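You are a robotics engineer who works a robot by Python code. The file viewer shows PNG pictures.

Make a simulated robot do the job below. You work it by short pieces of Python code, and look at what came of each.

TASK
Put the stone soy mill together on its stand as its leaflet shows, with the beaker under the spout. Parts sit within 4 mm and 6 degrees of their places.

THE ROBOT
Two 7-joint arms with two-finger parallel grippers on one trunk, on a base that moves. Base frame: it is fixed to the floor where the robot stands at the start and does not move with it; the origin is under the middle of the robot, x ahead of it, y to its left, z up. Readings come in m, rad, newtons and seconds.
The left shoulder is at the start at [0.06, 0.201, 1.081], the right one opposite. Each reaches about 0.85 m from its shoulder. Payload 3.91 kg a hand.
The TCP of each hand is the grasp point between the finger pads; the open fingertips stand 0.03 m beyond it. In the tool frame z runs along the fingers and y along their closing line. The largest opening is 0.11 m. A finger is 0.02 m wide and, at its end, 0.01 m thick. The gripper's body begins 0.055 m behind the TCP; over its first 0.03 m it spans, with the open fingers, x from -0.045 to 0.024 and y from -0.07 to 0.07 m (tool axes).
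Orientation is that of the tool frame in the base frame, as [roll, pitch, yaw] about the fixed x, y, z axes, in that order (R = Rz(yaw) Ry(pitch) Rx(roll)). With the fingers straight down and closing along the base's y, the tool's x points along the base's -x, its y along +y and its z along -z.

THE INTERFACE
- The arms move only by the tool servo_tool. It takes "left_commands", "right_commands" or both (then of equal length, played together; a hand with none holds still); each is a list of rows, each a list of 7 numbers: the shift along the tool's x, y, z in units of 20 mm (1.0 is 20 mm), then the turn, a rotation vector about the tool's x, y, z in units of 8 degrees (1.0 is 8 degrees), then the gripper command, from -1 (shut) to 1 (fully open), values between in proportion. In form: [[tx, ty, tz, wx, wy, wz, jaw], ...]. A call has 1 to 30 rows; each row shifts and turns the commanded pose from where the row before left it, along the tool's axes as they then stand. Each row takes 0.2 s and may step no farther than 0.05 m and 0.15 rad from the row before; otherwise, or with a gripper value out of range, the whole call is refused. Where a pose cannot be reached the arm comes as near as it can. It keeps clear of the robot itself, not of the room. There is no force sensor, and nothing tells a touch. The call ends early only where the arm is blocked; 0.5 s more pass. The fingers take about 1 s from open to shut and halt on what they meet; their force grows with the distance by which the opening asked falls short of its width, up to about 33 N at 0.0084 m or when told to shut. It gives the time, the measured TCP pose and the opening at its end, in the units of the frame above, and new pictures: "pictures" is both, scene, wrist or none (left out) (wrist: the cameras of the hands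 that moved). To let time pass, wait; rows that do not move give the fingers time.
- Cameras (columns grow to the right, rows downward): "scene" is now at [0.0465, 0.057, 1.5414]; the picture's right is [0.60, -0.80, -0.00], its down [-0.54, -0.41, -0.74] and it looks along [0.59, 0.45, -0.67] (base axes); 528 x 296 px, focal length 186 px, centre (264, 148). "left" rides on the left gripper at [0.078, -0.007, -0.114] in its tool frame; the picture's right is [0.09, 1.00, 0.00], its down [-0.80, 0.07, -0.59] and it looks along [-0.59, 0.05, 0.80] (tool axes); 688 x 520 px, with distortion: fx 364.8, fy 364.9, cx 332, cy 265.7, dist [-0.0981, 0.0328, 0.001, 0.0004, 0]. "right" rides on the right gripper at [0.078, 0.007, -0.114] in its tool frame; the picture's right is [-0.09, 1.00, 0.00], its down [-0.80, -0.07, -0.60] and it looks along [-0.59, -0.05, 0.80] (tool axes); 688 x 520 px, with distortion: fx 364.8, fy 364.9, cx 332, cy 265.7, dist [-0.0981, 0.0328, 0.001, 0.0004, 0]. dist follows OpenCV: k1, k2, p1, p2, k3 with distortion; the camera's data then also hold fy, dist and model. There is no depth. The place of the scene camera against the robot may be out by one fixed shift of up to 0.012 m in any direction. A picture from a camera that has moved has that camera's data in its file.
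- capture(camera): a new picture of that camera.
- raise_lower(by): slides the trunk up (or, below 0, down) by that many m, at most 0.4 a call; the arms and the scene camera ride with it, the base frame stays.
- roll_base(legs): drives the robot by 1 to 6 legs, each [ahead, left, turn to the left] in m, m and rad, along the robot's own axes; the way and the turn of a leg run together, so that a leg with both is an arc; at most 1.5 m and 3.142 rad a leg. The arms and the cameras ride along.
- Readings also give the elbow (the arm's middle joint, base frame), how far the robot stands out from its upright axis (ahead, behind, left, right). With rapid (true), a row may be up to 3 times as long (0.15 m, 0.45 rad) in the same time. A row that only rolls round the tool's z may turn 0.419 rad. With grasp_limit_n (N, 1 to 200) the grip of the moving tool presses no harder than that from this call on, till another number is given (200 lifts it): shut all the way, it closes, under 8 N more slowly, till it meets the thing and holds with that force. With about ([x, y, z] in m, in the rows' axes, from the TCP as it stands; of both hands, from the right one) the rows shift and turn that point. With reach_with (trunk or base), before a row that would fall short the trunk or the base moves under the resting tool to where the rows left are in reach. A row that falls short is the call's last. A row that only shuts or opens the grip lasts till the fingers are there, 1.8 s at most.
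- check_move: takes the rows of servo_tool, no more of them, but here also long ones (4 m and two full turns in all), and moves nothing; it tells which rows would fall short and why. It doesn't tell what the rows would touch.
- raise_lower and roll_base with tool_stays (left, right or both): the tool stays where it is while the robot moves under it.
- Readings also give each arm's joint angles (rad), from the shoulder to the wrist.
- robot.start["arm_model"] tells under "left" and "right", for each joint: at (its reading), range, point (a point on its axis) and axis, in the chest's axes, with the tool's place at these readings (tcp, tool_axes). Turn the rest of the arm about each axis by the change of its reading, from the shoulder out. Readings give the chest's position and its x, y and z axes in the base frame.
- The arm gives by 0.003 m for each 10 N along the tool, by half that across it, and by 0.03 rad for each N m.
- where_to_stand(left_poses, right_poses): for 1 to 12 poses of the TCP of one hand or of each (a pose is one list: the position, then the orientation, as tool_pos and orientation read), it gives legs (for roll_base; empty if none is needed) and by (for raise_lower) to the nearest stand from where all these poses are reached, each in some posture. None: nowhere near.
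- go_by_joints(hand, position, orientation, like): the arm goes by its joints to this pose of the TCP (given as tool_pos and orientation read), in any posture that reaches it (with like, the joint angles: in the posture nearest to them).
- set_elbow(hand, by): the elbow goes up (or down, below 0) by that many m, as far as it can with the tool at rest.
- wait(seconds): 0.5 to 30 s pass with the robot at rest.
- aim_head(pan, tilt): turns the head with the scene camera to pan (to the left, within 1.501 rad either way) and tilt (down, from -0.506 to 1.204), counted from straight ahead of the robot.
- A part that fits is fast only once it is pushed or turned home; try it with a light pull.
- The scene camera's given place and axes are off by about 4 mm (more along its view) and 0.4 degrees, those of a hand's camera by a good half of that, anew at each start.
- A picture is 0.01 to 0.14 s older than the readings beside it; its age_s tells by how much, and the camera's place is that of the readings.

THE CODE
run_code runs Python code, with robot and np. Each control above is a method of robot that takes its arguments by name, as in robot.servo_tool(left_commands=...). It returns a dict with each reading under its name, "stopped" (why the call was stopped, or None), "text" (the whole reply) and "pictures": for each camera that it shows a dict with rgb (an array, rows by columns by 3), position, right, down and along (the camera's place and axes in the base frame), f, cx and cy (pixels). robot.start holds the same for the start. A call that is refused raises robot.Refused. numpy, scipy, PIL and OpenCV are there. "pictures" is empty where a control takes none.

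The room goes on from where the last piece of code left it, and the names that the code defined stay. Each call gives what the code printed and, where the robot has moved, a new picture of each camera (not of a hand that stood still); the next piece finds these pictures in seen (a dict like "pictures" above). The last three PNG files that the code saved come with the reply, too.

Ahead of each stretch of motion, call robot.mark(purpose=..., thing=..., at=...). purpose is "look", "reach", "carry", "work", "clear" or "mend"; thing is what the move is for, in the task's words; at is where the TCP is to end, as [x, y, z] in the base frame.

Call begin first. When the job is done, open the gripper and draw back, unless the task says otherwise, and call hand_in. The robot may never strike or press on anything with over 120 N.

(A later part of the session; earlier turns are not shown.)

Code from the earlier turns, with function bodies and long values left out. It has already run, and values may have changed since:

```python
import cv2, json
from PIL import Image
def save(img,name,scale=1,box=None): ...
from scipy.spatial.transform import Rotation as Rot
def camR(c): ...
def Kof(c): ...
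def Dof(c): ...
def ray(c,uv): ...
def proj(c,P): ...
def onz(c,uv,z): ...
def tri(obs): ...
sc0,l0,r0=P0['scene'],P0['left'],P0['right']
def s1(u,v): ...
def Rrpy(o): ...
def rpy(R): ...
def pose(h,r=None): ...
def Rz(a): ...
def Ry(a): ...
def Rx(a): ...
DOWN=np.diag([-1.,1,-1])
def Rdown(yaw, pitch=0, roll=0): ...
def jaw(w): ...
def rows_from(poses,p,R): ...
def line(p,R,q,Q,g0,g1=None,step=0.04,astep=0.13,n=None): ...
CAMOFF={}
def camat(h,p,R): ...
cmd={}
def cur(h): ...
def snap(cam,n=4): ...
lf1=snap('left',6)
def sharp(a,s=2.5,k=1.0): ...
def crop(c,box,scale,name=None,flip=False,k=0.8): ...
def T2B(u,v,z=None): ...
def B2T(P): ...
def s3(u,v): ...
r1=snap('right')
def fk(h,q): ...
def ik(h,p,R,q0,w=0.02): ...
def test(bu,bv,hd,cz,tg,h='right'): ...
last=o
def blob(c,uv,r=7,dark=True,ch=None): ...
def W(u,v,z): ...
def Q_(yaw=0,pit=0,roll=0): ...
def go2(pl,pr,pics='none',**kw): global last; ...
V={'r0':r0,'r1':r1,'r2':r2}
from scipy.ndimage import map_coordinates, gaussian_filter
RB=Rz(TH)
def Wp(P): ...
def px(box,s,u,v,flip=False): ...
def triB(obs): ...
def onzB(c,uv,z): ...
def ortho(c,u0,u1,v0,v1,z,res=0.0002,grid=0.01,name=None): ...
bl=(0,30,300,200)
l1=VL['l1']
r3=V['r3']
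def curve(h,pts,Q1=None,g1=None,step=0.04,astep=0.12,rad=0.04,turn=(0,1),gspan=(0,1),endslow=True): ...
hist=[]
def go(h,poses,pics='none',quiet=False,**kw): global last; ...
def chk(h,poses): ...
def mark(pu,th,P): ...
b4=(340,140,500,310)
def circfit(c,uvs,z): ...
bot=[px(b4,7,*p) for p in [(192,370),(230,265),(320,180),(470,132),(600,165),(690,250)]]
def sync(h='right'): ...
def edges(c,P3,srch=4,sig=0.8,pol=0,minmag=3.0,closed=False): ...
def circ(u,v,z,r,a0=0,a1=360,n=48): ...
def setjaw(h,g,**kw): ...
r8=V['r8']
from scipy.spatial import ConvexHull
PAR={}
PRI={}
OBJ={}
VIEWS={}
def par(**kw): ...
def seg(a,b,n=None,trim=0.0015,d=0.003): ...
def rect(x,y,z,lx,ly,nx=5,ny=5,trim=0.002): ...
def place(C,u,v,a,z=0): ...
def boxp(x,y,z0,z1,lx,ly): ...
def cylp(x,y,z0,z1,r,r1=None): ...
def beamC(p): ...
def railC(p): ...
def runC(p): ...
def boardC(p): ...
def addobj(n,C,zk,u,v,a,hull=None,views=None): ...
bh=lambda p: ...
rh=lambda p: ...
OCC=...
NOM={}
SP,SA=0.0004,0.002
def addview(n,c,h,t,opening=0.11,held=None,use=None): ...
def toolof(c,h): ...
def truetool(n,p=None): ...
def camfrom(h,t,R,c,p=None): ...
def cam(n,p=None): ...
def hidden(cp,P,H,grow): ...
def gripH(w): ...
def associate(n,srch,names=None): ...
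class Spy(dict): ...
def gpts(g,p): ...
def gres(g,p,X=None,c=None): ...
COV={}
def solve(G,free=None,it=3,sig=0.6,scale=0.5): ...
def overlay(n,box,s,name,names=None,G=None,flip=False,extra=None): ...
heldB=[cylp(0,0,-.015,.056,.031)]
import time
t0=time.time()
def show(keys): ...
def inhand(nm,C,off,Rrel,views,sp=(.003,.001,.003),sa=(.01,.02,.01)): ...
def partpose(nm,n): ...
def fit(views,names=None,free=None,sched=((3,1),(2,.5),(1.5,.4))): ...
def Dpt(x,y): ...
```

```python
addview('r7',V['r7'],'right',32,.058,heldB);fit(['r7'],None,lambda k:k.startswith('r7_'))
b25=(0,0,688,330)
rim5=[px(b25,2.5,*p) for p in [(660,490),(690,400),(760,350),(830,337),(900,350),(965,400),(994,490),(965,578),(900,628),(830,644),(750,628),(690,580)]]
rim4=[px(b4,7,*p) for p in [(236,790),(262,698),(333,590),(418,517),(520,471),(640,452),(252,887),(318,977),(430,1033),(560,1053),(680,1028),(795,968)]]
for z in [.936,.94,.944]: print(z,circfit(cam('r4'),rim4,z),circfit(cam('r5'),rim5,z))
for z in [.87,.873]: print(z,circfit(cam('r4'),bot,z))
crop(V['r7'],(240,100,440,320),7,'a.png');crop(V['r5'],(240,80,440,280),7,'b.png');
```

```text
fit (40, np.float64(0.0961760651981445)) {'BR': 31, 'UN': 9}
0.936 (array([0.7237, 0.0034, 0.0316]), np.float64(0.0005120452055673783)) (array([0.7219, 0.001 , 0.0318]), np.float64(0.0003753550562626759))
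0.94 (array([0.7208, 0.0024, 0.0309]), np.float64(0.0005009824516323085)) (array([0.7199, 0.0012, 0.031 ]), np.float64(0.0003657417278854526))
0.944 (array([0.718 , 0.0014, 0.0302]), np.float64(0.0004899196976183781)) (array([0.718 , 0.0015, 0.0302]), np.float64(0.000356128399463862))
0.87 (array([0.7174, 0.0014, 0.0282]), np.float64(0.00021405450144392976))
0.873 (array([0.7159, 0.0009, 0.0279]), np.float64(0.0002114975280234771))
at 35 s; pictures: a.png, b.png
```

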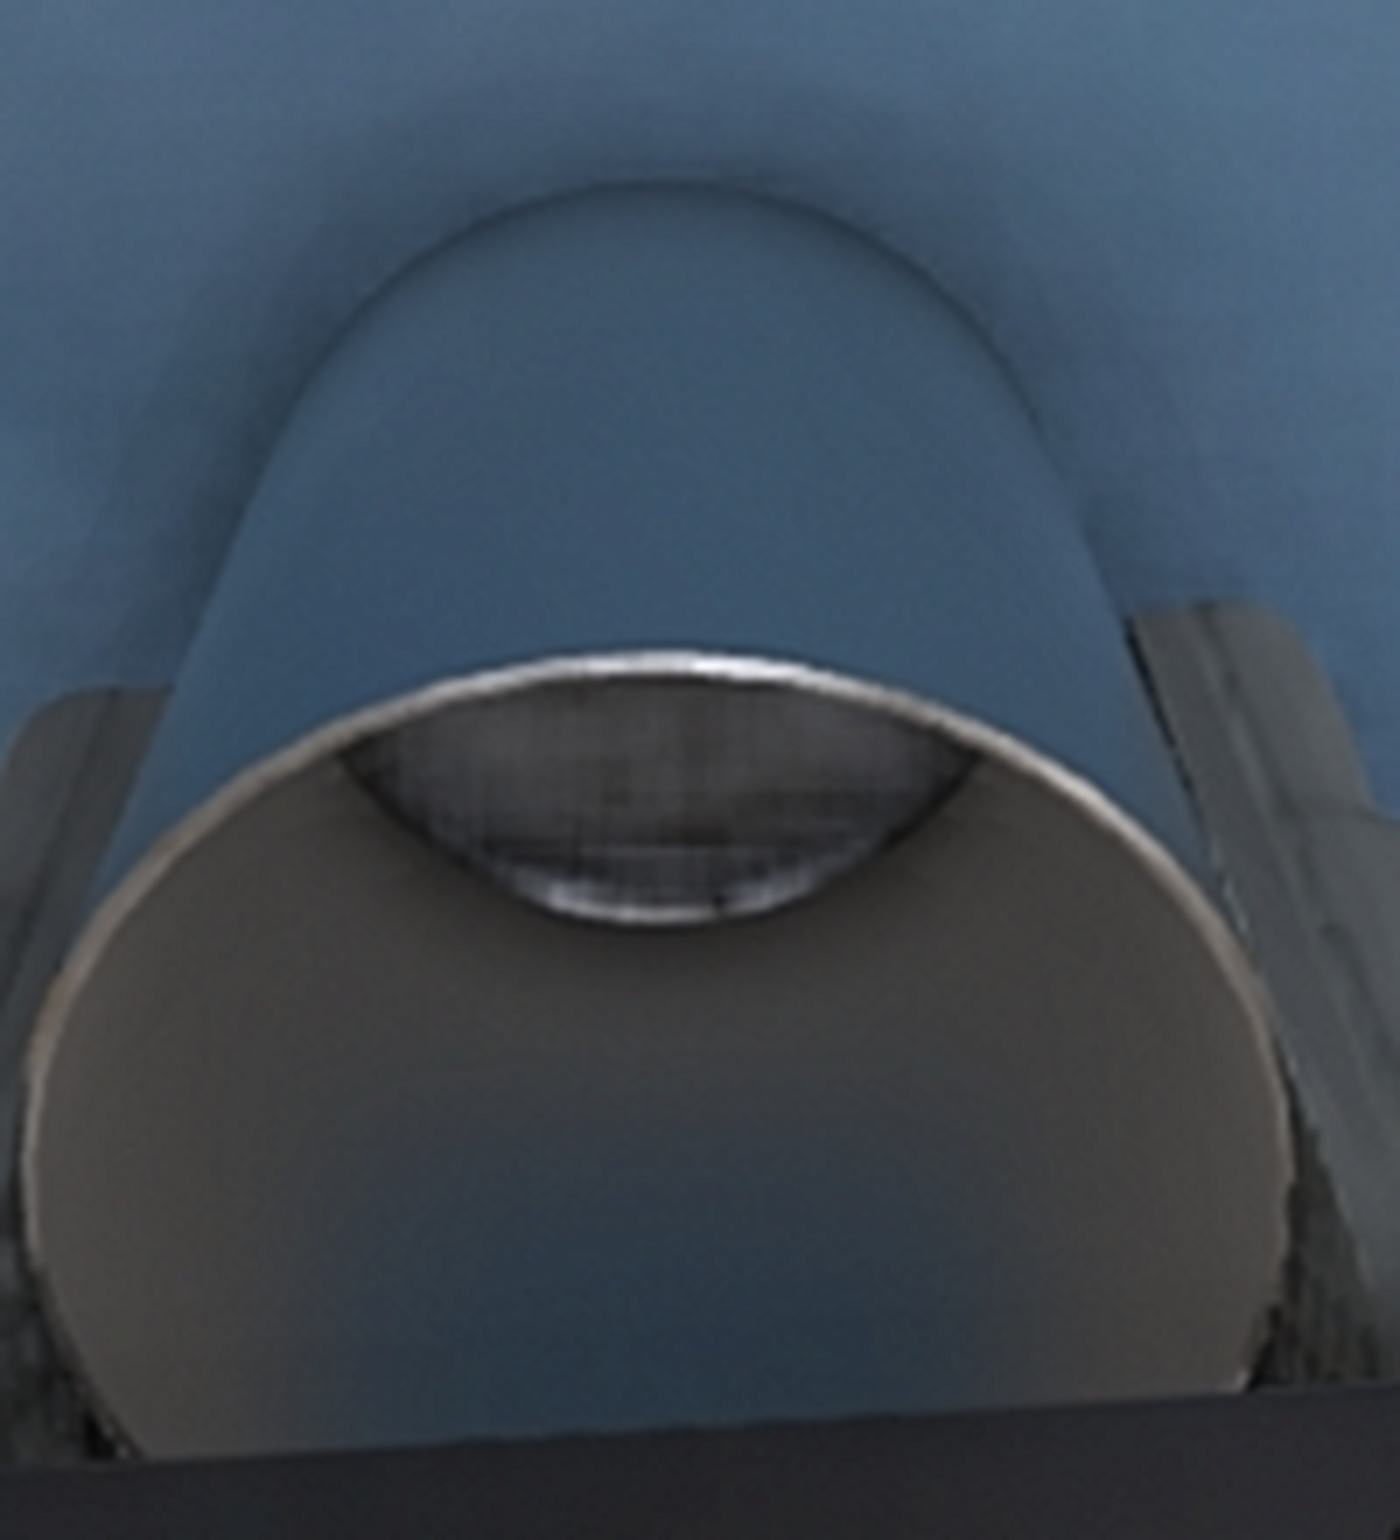

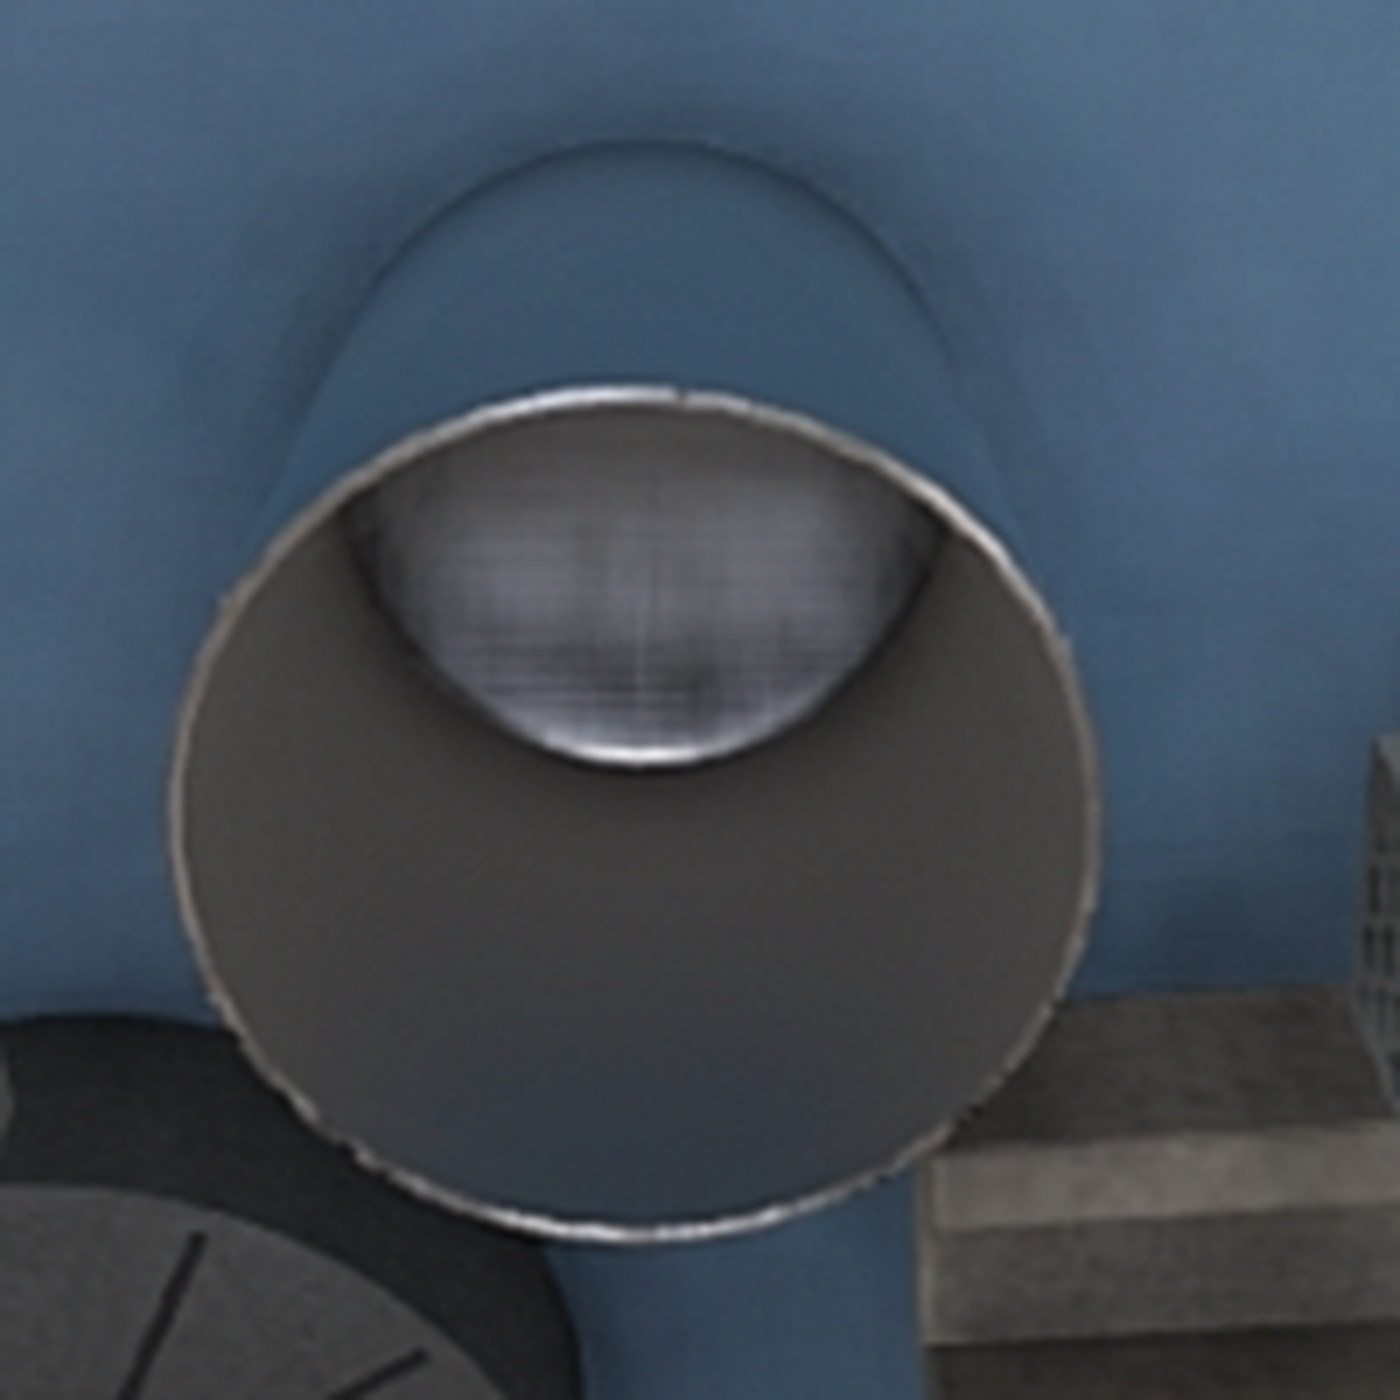

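```python
par(kR=(.0302,.0002),kr=(.028,.0002),kH=(.0745,.0005))
inhand('K',lambda p:[circ(0,0,p['kH'],p['kR'],80,280,30),circ(0,0,0,p['kr'],120,240,20)],(0.0035,0,.051),DOWN,['r7','r8'],sp=(.001,.001,.0005),sa=(.005,.005,.001))
fit(['r7','r8'],['K'],lambda k:k.startswith('K'),sched=((2,1),(1.2,.5)))
show([k for k in PAR if k[0] in 'Kk'])
def toolfor(nm,P,Rp):
    """tool pose (bench pos, base R) that puts the held part at bench P with bench axes Rp"""
    o,M=OBJ[nm]['rel'](PAR);R=RB@Rp@M.T;return np.array(P)-B2T(R@o),R
rec=Dpt(0,-PAR['rec_d'])
t,R=toolfor('K',rec+[0,0,0.007],np.eye(3));print(t)
pa=curve('right',[t+[0,0,0.045],t],R,rad=0.04,step=0.03)
if chk('right',pa): go('right',pa)
nv=[8]
def look(held=None,n=3,use=None,names=None,inh=None,sched=((4,1.5),(2,.5),(1.5,.4))):
    nv[0]+=1;nm='r%d'%nv[0];V[nm]=snap('right',n);addview(nm,V[nm],'right',last['clock'],last['right_opening'],held,use)
    VIEWS[nm]['cmd']=cur('right')
    try: fit([nm],names or [k for k in OBJ if not OBJ[k].get('inhand')],lambda k:k.startswith(nm+'_'),sched)
    except Exception as e: print('no fit',repr(e))
    if inh: OBJ[inh]['only'].append(nm)
    t,R=truetool(nm);q,Q=cur('right')
    print(nm,'true',B2T(t),'-cmd mm',(B2T(t-q)*1000).round(2),'rot',np.degrees(B2T(Rot.from_matrix(R@Q.T).as_rotvec())).round(2),'noise',np.round([PAR[nm+'_%d'%k]*1000 for k in range(6)],1))
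    return nm
heldB=[cylp(0.0035,0,-.024,.051,.031)]
n=look(heldB,inh='K');print(partpose('K',n)[0]-rec)
overlay(n,(220,40,480,320),5,'a.png',['K','D']);
```

```text
fit (32, np.float64(0.42102816076320926)) {'K': 32}
kR=30.20±0.41  kr=28.00±0.86  kH=74.50±0.00  Kp0=3.74±0.16  Kr0=-5.41±2.45  Kp1=0.65±0.18  Kr1=1.59±1.82  Kp2=51.16±0.43  Kr2=0.00±1.00
[0.6647 0.3639 0.9462]
right t 36.1 at [0.6626 0.3631 0.9463] err mm [-2.1 -0.8  0.1] rot [0.05 0.03 0.34] open 0.0579
fit (94, np.float64(0.15141687058839265)) {'BL': 76, 'D': 18}
r9 true [0.6644 0.3618 0.9477] -cmd mm [-0.29 -2.03  1.51] rot [-0.12  0.09  0.31] noise [-0.6  0.4 -0.1  1.1  0.4  1. ]
[-0.0004 -0.0022  0.0085]
at 36 s; pictures: scene, right, a.png
```

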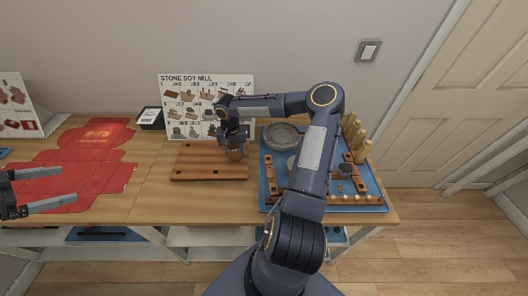

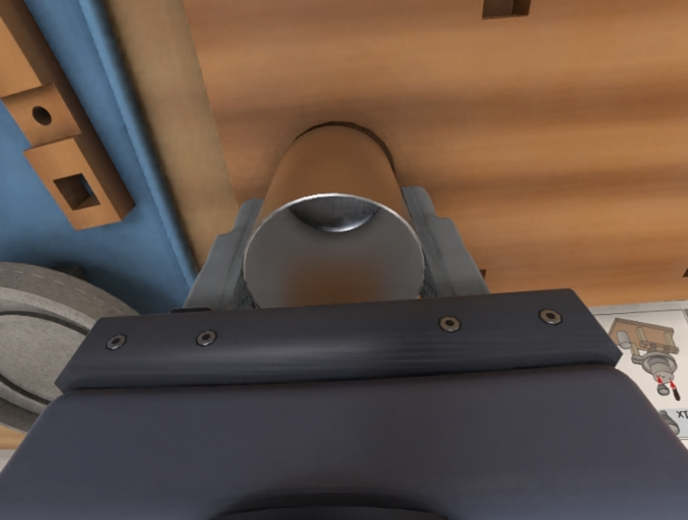

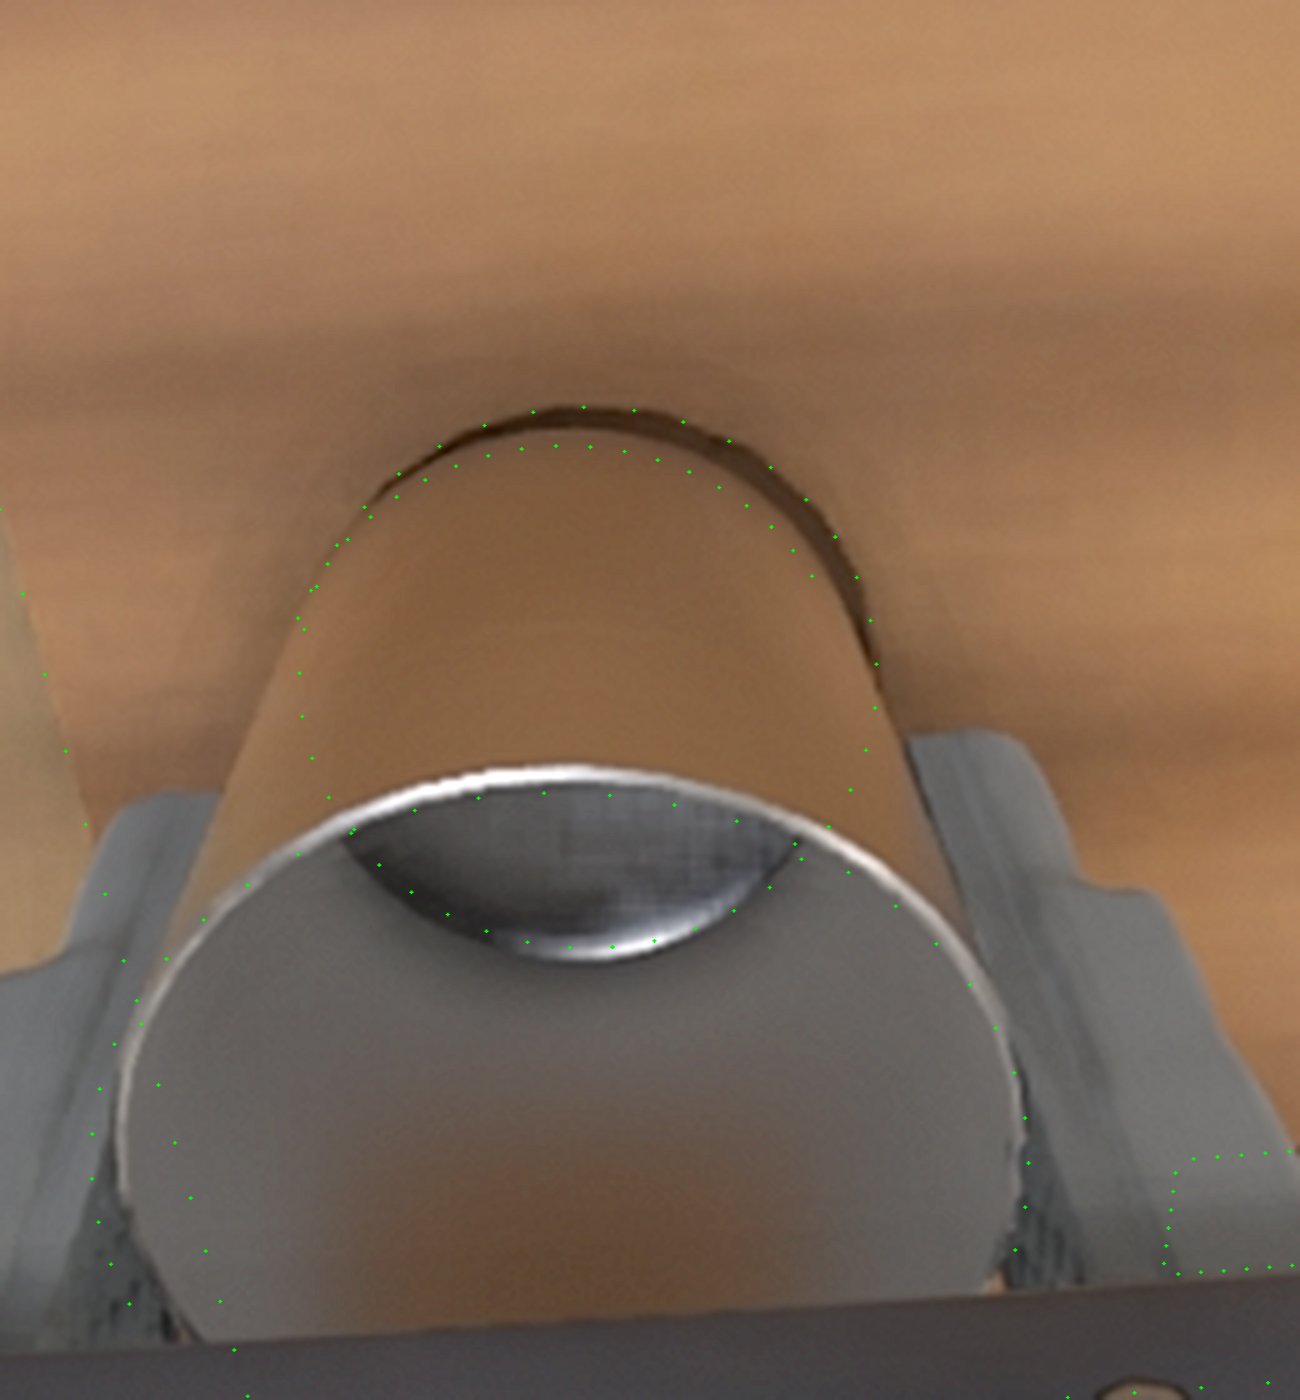

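```python
o=robot.capture(camera='right');print(o.keys())
o2=robot.capture(camera='right')
for x in (o,o2):
    c=x['pictures']['right'];t,R=toolof(c,'right');print(B2T(t),c['position'],c['along'])
print(B2T(pose('right')[0]),last['right_orientation'],rpy(R))
for n in ['r0','r1','r2','r3','r4','r5','r6','r7','r8','r9']: print(n,B2T(VIEWS[n]['T'][0]),B2T(truetool(n)[0]))
c=seen['right'];print(B2T(toolof(c,'right')[0]))
```

```text
dict_keys(['stopped', 'text', 'taken', 'pictures'])
[0.6649 0.3615 0.9478] [0.4941 0.4862 1.0611] [ 0.5899  0.0724 -0.8043]
[0.6649 0.3615 0.9478] [0.4941 0.4862 1.0611] [ 0.5899  0.0724 -0.8043]
[0.6626 0.3631 0.9463] [-3.137, 0.001, -2.921] [-3.1329  0.0004 -2.9226]
r0 [ 0.3449 -0.1526  1.2091] [ 0.3453 -0.153   1.2099]
r1 [ 0.4211 -0.0561  1.1595] [ 0.4211 -0.0556  1.1589]
r2 [ 0.4192 -0.0562  1.1582] [ 0.419  -0.0565  1.1584]
r3 [ 0.5776 -0.0478  1.1129] [ 0.5776 -0.0478  1.1118]
r4 [ 0.6712 -0.05    1.0063] [ 0.6712 -0.0494  1.0064]
r5 [0.7228 0.0024 0.9767] [0.7225 0.002  0.977 ]
r6 [0.7219 0.0017 0.9231] [0.7219 0.0016 0.9232]
r7 [0.7227 0.0004 0.9241] [0.7223 0.001  0.9233]
r8 [0.668  0.3008 1.0203] [0.6679 0.3007 1.0207]
r9 [0.6649 0.3615 0.9478] [0.6644 0.3618 0.9477]
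[0.6649 0.3615 0.9478]
at 36 s; pictures: none, as the robot has not moved
```

```python
dts=[];drs=[]
for n,hh in zip(['r4','r5','r6','r7','r8','r9'],hist):
    pm=Wp(hh[1]+hh[3]/1000);Rm=Rot.from_rotvec(Wp(np.radians(hh[4]))).as_matrix()@hh[2]
    c=VIEWS[n]['c'];dts.append(Rm.T@(c['position']-pm));drs.append(Rm.T@camR(c))
dts.append(CAMOFF['right'][0]);drs.append(CAMOFF['right'][1])
Mr=Rot.from_matrix(np.array(drs));print(np.array(dts),(Mr*Mr.mean().inv()).as_rotvec()*1000)
NOM['right']=(np.mean(dts,0),Mr.mean().as_matrix());print(NOM['right'])
for v in VIEWS.values(): v.pop('T',None)
STAT=lambda:[k for k in OBJ if not OBJ[k].get('inhand')]
fit(list(VIEWS),STAT(),None,((1.5,.4),))
t,R=truetool('r7');off=R.T@(Wp([0.7178,0.0015,0.870])-t);print(off)
inhand('K',lambda p:[circ(0,0,p['kH'],p['kR'],80,280,30),circ(0,0,0,p['kr'],120,240,20)],off,R.T@RB,['r7','r8','r9'],sp=(.001,.001,.0005),sa=(.005,.005,.001))
overlay('r9',(220,40,480,320),5,'a.png',['K','D']);
rec=Dpt(0,-PAR['rec_d']);print(rec,partpose('K','r9'))
```

```text
[[ 0.0774  0.0066 -0.1157]
 [ 0.0772  0.0077 -0.1137]
 [ 0.0772  0.0066 -0.1154]
 [ 0.0771  0.006  -0.1164]
 [ 0.0782  0.0077 -0.114 ]
 [ 0.0761  0.0066 -0.1149]
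 [ 0.0785  0.0077 -0.1134]] [[ 1.4858  0.5615  0.969 ]
 [-1.5111 -0.5112 -1.5223]
 [-2.2494  1.7353 -1.5227]
 [-0.9252 -0.4875 -1.8685]
 [ 1.1267 -3.4269  2.1308]
 [ 3.0738  1.3635  1.7054]
 [-1.0006  0.7653  0.1083]]
(array([ 0.0774,  0.007 , -0.1148]), array([[-0.0877, -0.8013, -0.5918],
       [ 0.9962, -0.0711, -0.0513],
       [-0.001 , -0.594 ,  0.8044]]))
fit (3112, np.float64(0.11829516361850043)) {'BL': 748, 'BR': 666, 'D': 589, 'RA': 352, 'RB': 355, 'UN': 402}
[0.0031 0.0001 0.052 ]
[0.661  0.3643 0.8881] (array([0.6603, 0.3621, 0.8945]), array([[ 1.    , -0.0002, -0.0034],
       [ 0.0002,  1.    ,  0.0045],
       [ 0.0034, -0.0045,  1.    ]]))
at 36 s; pictures: a.png
```

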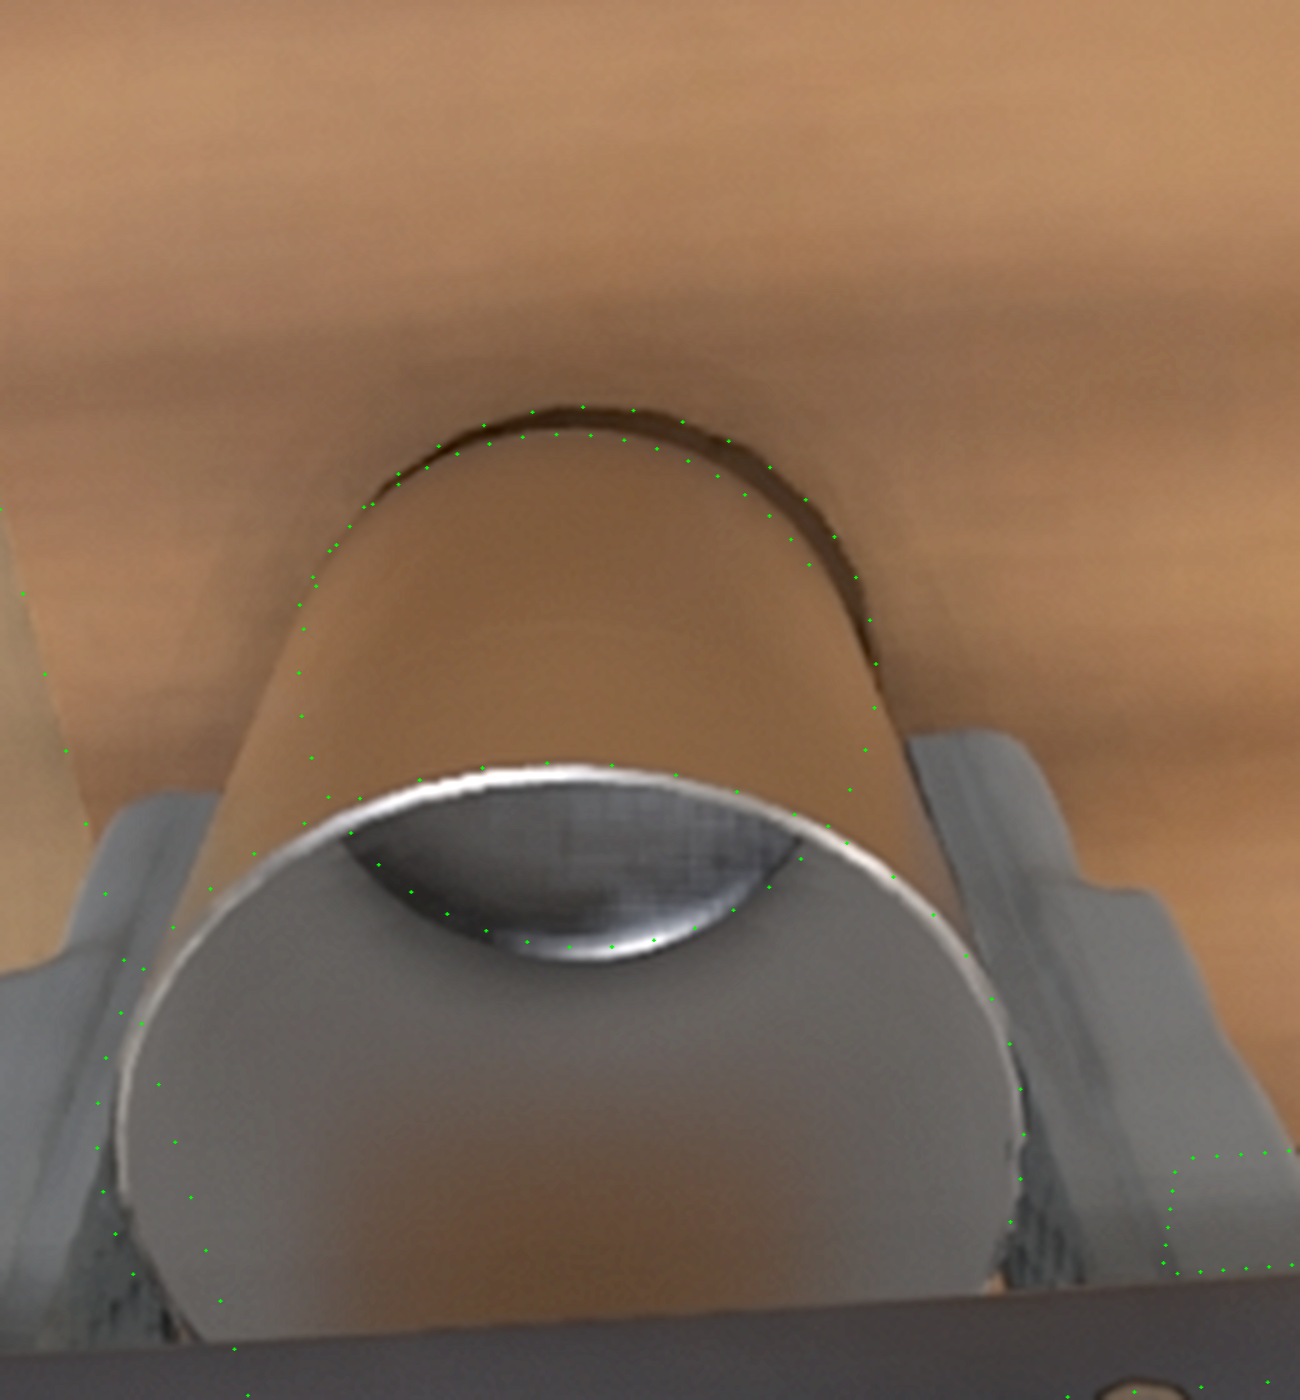

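```python
def resync(n): cmd['right']=truetool(n)
fit(['r8','r9'],['K'],lambda k:k in('Kp0','Kp1'),sched=((2,1),(1.2,.5)));show(['Kp0','Kp1'])
resync('r9')
t,R=toolfor('K',rec,np.eye(3));print(t)
go('right',[(Wp(t+[0,0,.004]),R,-1),(Wp(t+[0,0,.001]),R,-1),(Wp(t+[0,0,-.002]),R,-1),(Wp(t+[0,0,-.0042]),R,-1)])
n=look(heldB,inh='K');print(partpose('K',n)[0]-rec)
overlay(n,(220,40,480,320),5,'a.png',['K','D']);
lc=snap('left');crop(lc,(190,40,340,190),8,'b.png',True);
```

```text
fit (38, np.float64(0.4347045229248303)) {'K': 38}
Kp0=3.05±0.06  Kp1=0.36±0.08
[0.6643 0.3641 0.94  ]
right t 37.1 at [0.6636 0.3648 0.9383] err mm [-0.6  0.7  2.5] rot [-0.11 -0.29  0.01] open 0.0579
fit (88, np.float64(0.150520622388864)) {'BL': 72, 'D': 16}
r10 true [0.6636 0.3643 0.9386] -cmd mm [-0.71  0.24  2.8 ] rot [-0.11 -0.19 -0.  ] noise [ 0.5 -0.2 -0.1  0.3 -0.3  1.3]
[-0.0005  0.0001 -0.0014]
at 37 s; pictures: scene, right, a.png, b.png
```

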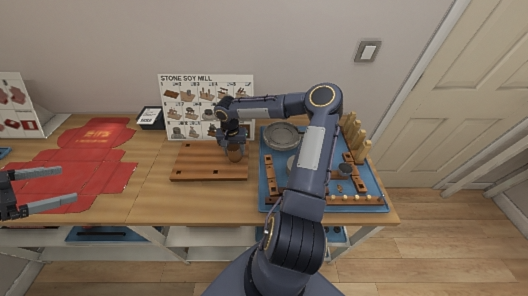

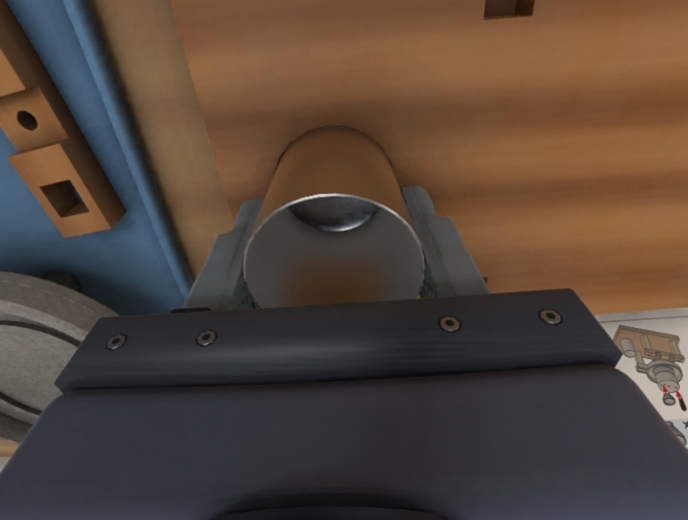

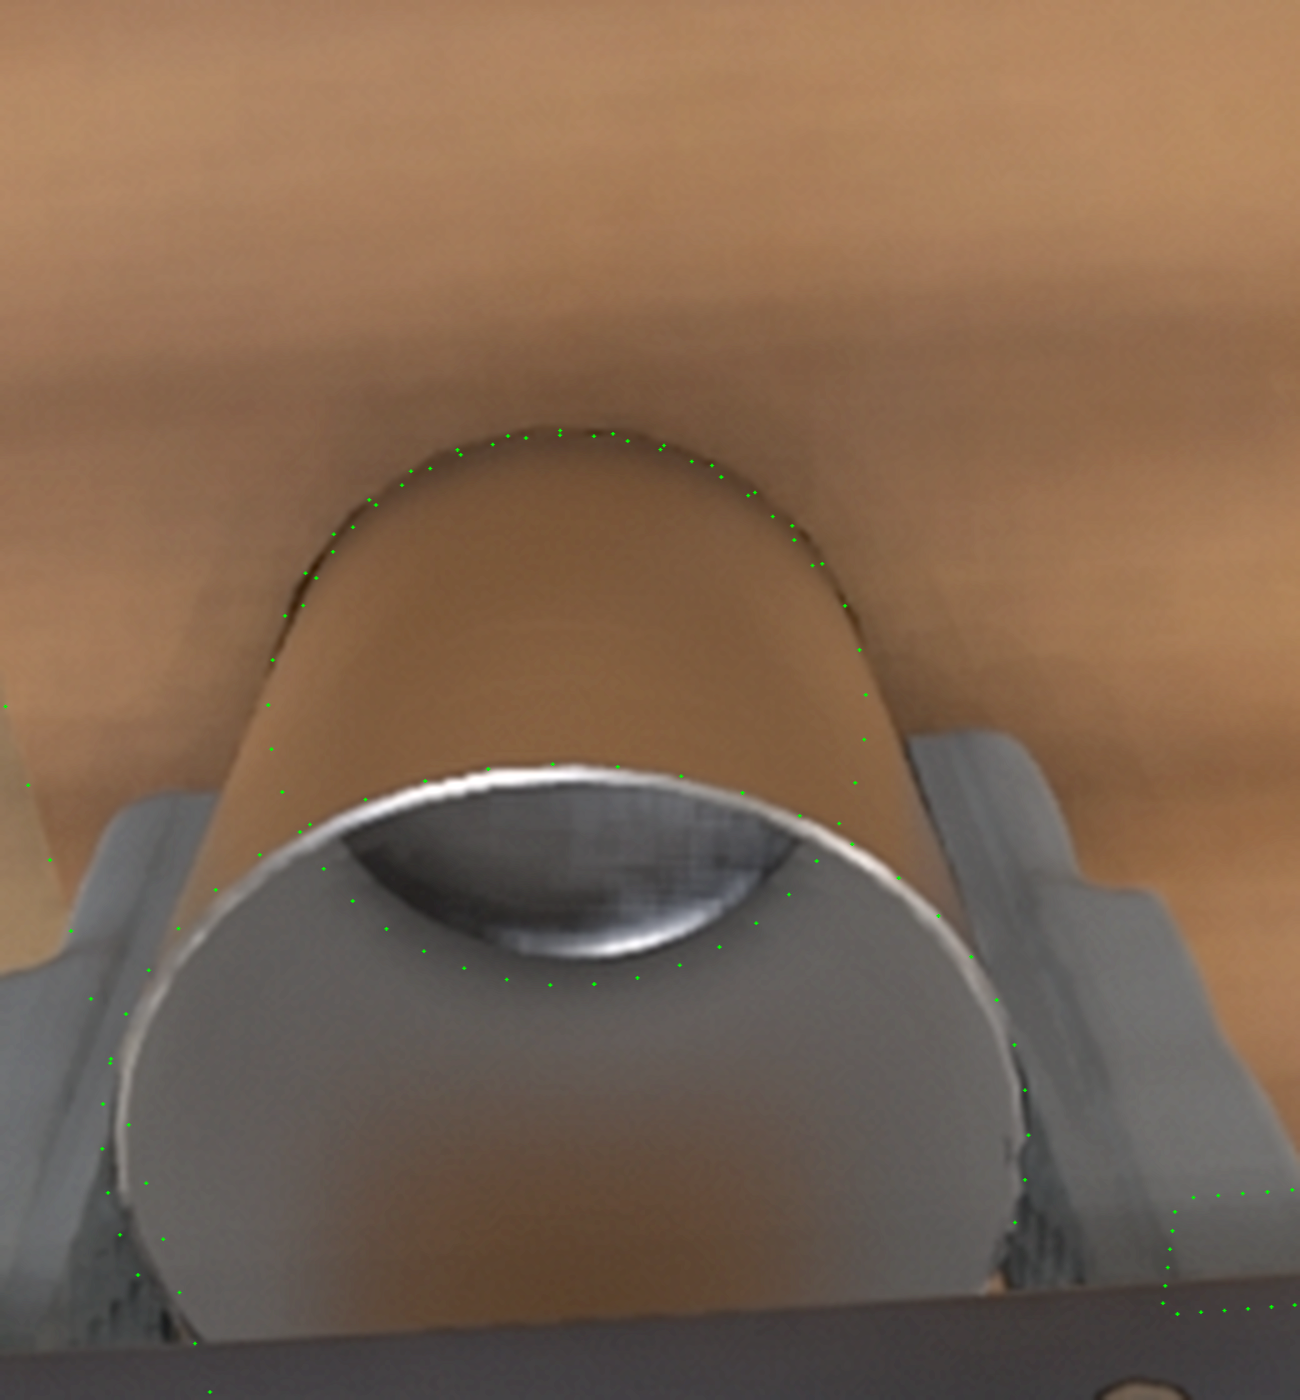

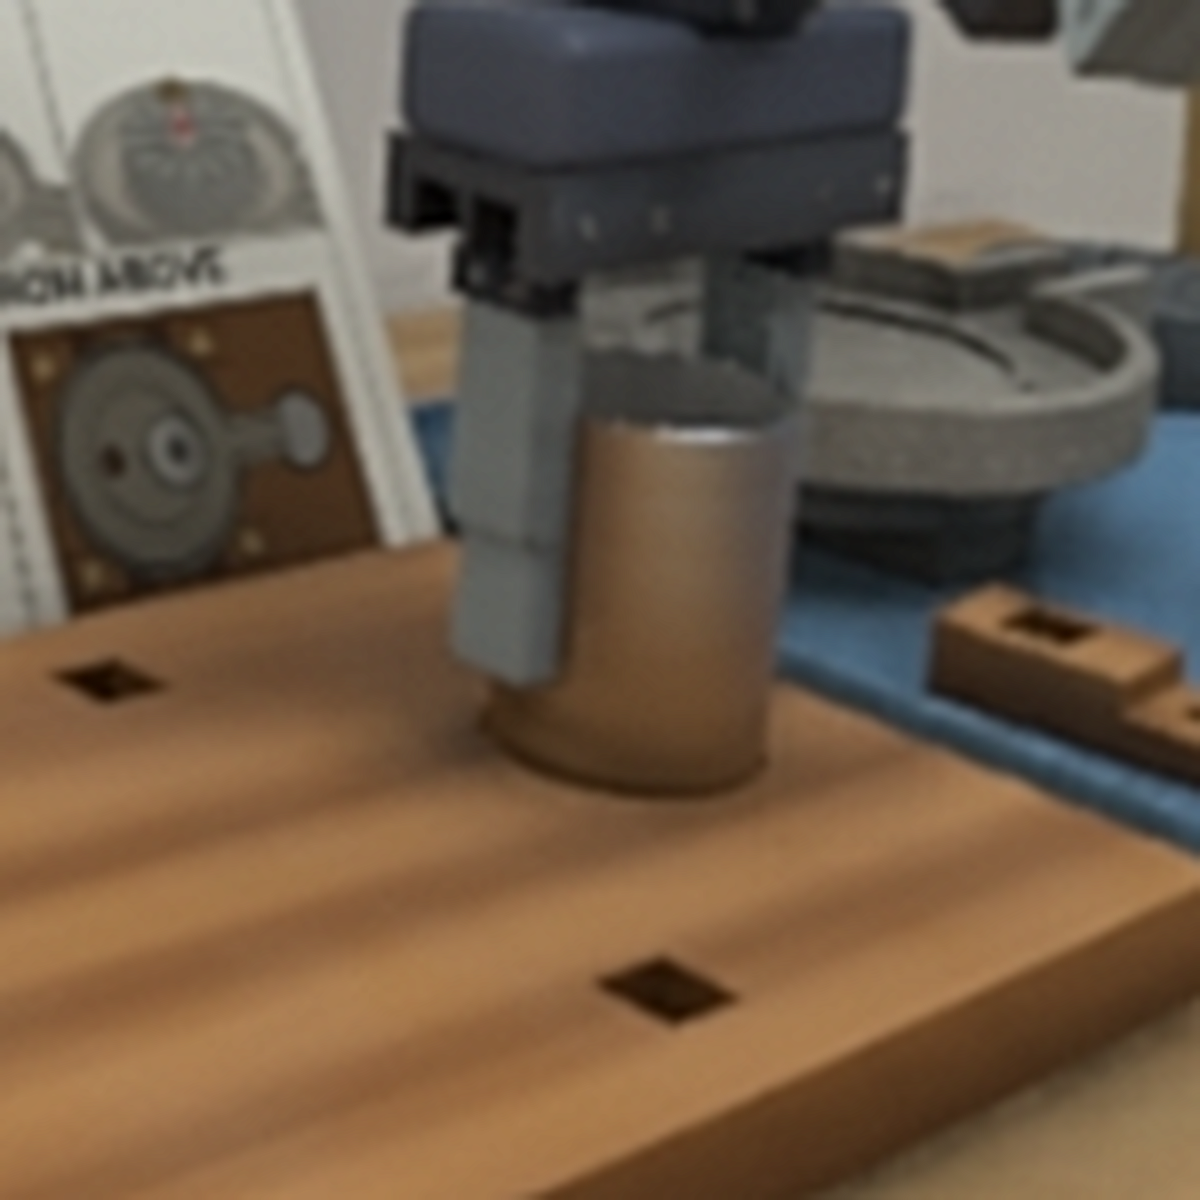

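```python
c4=cam('r4');cl=cam('l1')
tt=np.array([px(b25,2.5,*p) for p in [(38,537),(130,523),(178,612),(88,618)]])
P,r=triB([(c4,tt.mean(0)),(cl,px(bl,6,1084,106,True))]);print(P,r)
print(onzB(c4,tt,P[2]))
sh=np.array([px(b25,2.5,*p) for p in [(60,468),(197,456),(258,587)]])
for z in [0.975,0.98,0.985]: print(z,onzB(c4,sh,z))
bt=np.array([px(b25,2.5,*p) for p in [(290,324),(385,314),(418,400),(262,287),(405,264)]])
for z in [0.886,0.89]: print(z,onzB(c4,bt,z))
for uv in [(942,80),(815,58)]:
    d=B2T(ray(cl,px(bl,6,*uv,True)));cp=B2T(cl['position']);print(cp+d*(P[1]-cp[1])/d[1])
crop(c4,(0,80,240,340),6,'a.png');crop(cam('r5'),(0,0,170,420),4,'b.png');
```

```text
[ 0.6568 -0.1724  0.9924] [array([0.3, 0.3]), array([-0.1, -0. ])]
[[ 0.6488 -0.1811  0.9924]
 [ 0.6481 -0.1632  0.9924]
 [ 0.6657 -0.164   0.9924]
 [ 0.6652 -0.1818  0.9924]]
0.975 [[ 0.6435 -0.1869  0.975 ]
 [ 0.6444 -0.1596  0.975 ]
 [ 0.6718 -0.1608  0.975 ]]
0.98 [[ 0.6418 -0.1819  0.98  ]
 [ 0.6426 -0.1556  0.98  ]
 [ 0.6691 -0.1568  0.98  ]]
0.985 [[ 0.64   -0.177   0.985 ]
 [ 0.6408 -0.1516  0.985 ]
 [ 0.6663 -0.1527  0.985 ]]
0.886 [[ 0.6437 -0.1877  0.886 ]
 [ 0.6444 -0.1614  0.886 ]
 [ 0.6677 -0.1606  0.886 ]
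 [ 0.6338 -0.1911  0.886 ]
 [ 0.633  -0.1519  0.886 ]]
0.89 [[ 0.6428 -0.1852  0.89  ]
 [ 0.6435 -0.1594  0.89  ]
 [ 0.6664 -0.1586  0.89  ]
 [ 0.6331 -0.1886  0.89  ]
 [ 0.6324 -0.1501  0.89  ]]
[ 0.7196 -0.1724  0.9929]
[ 0.7806 -0.1724  0.9927]
at 37 s; pictures: a.png, b.png
```

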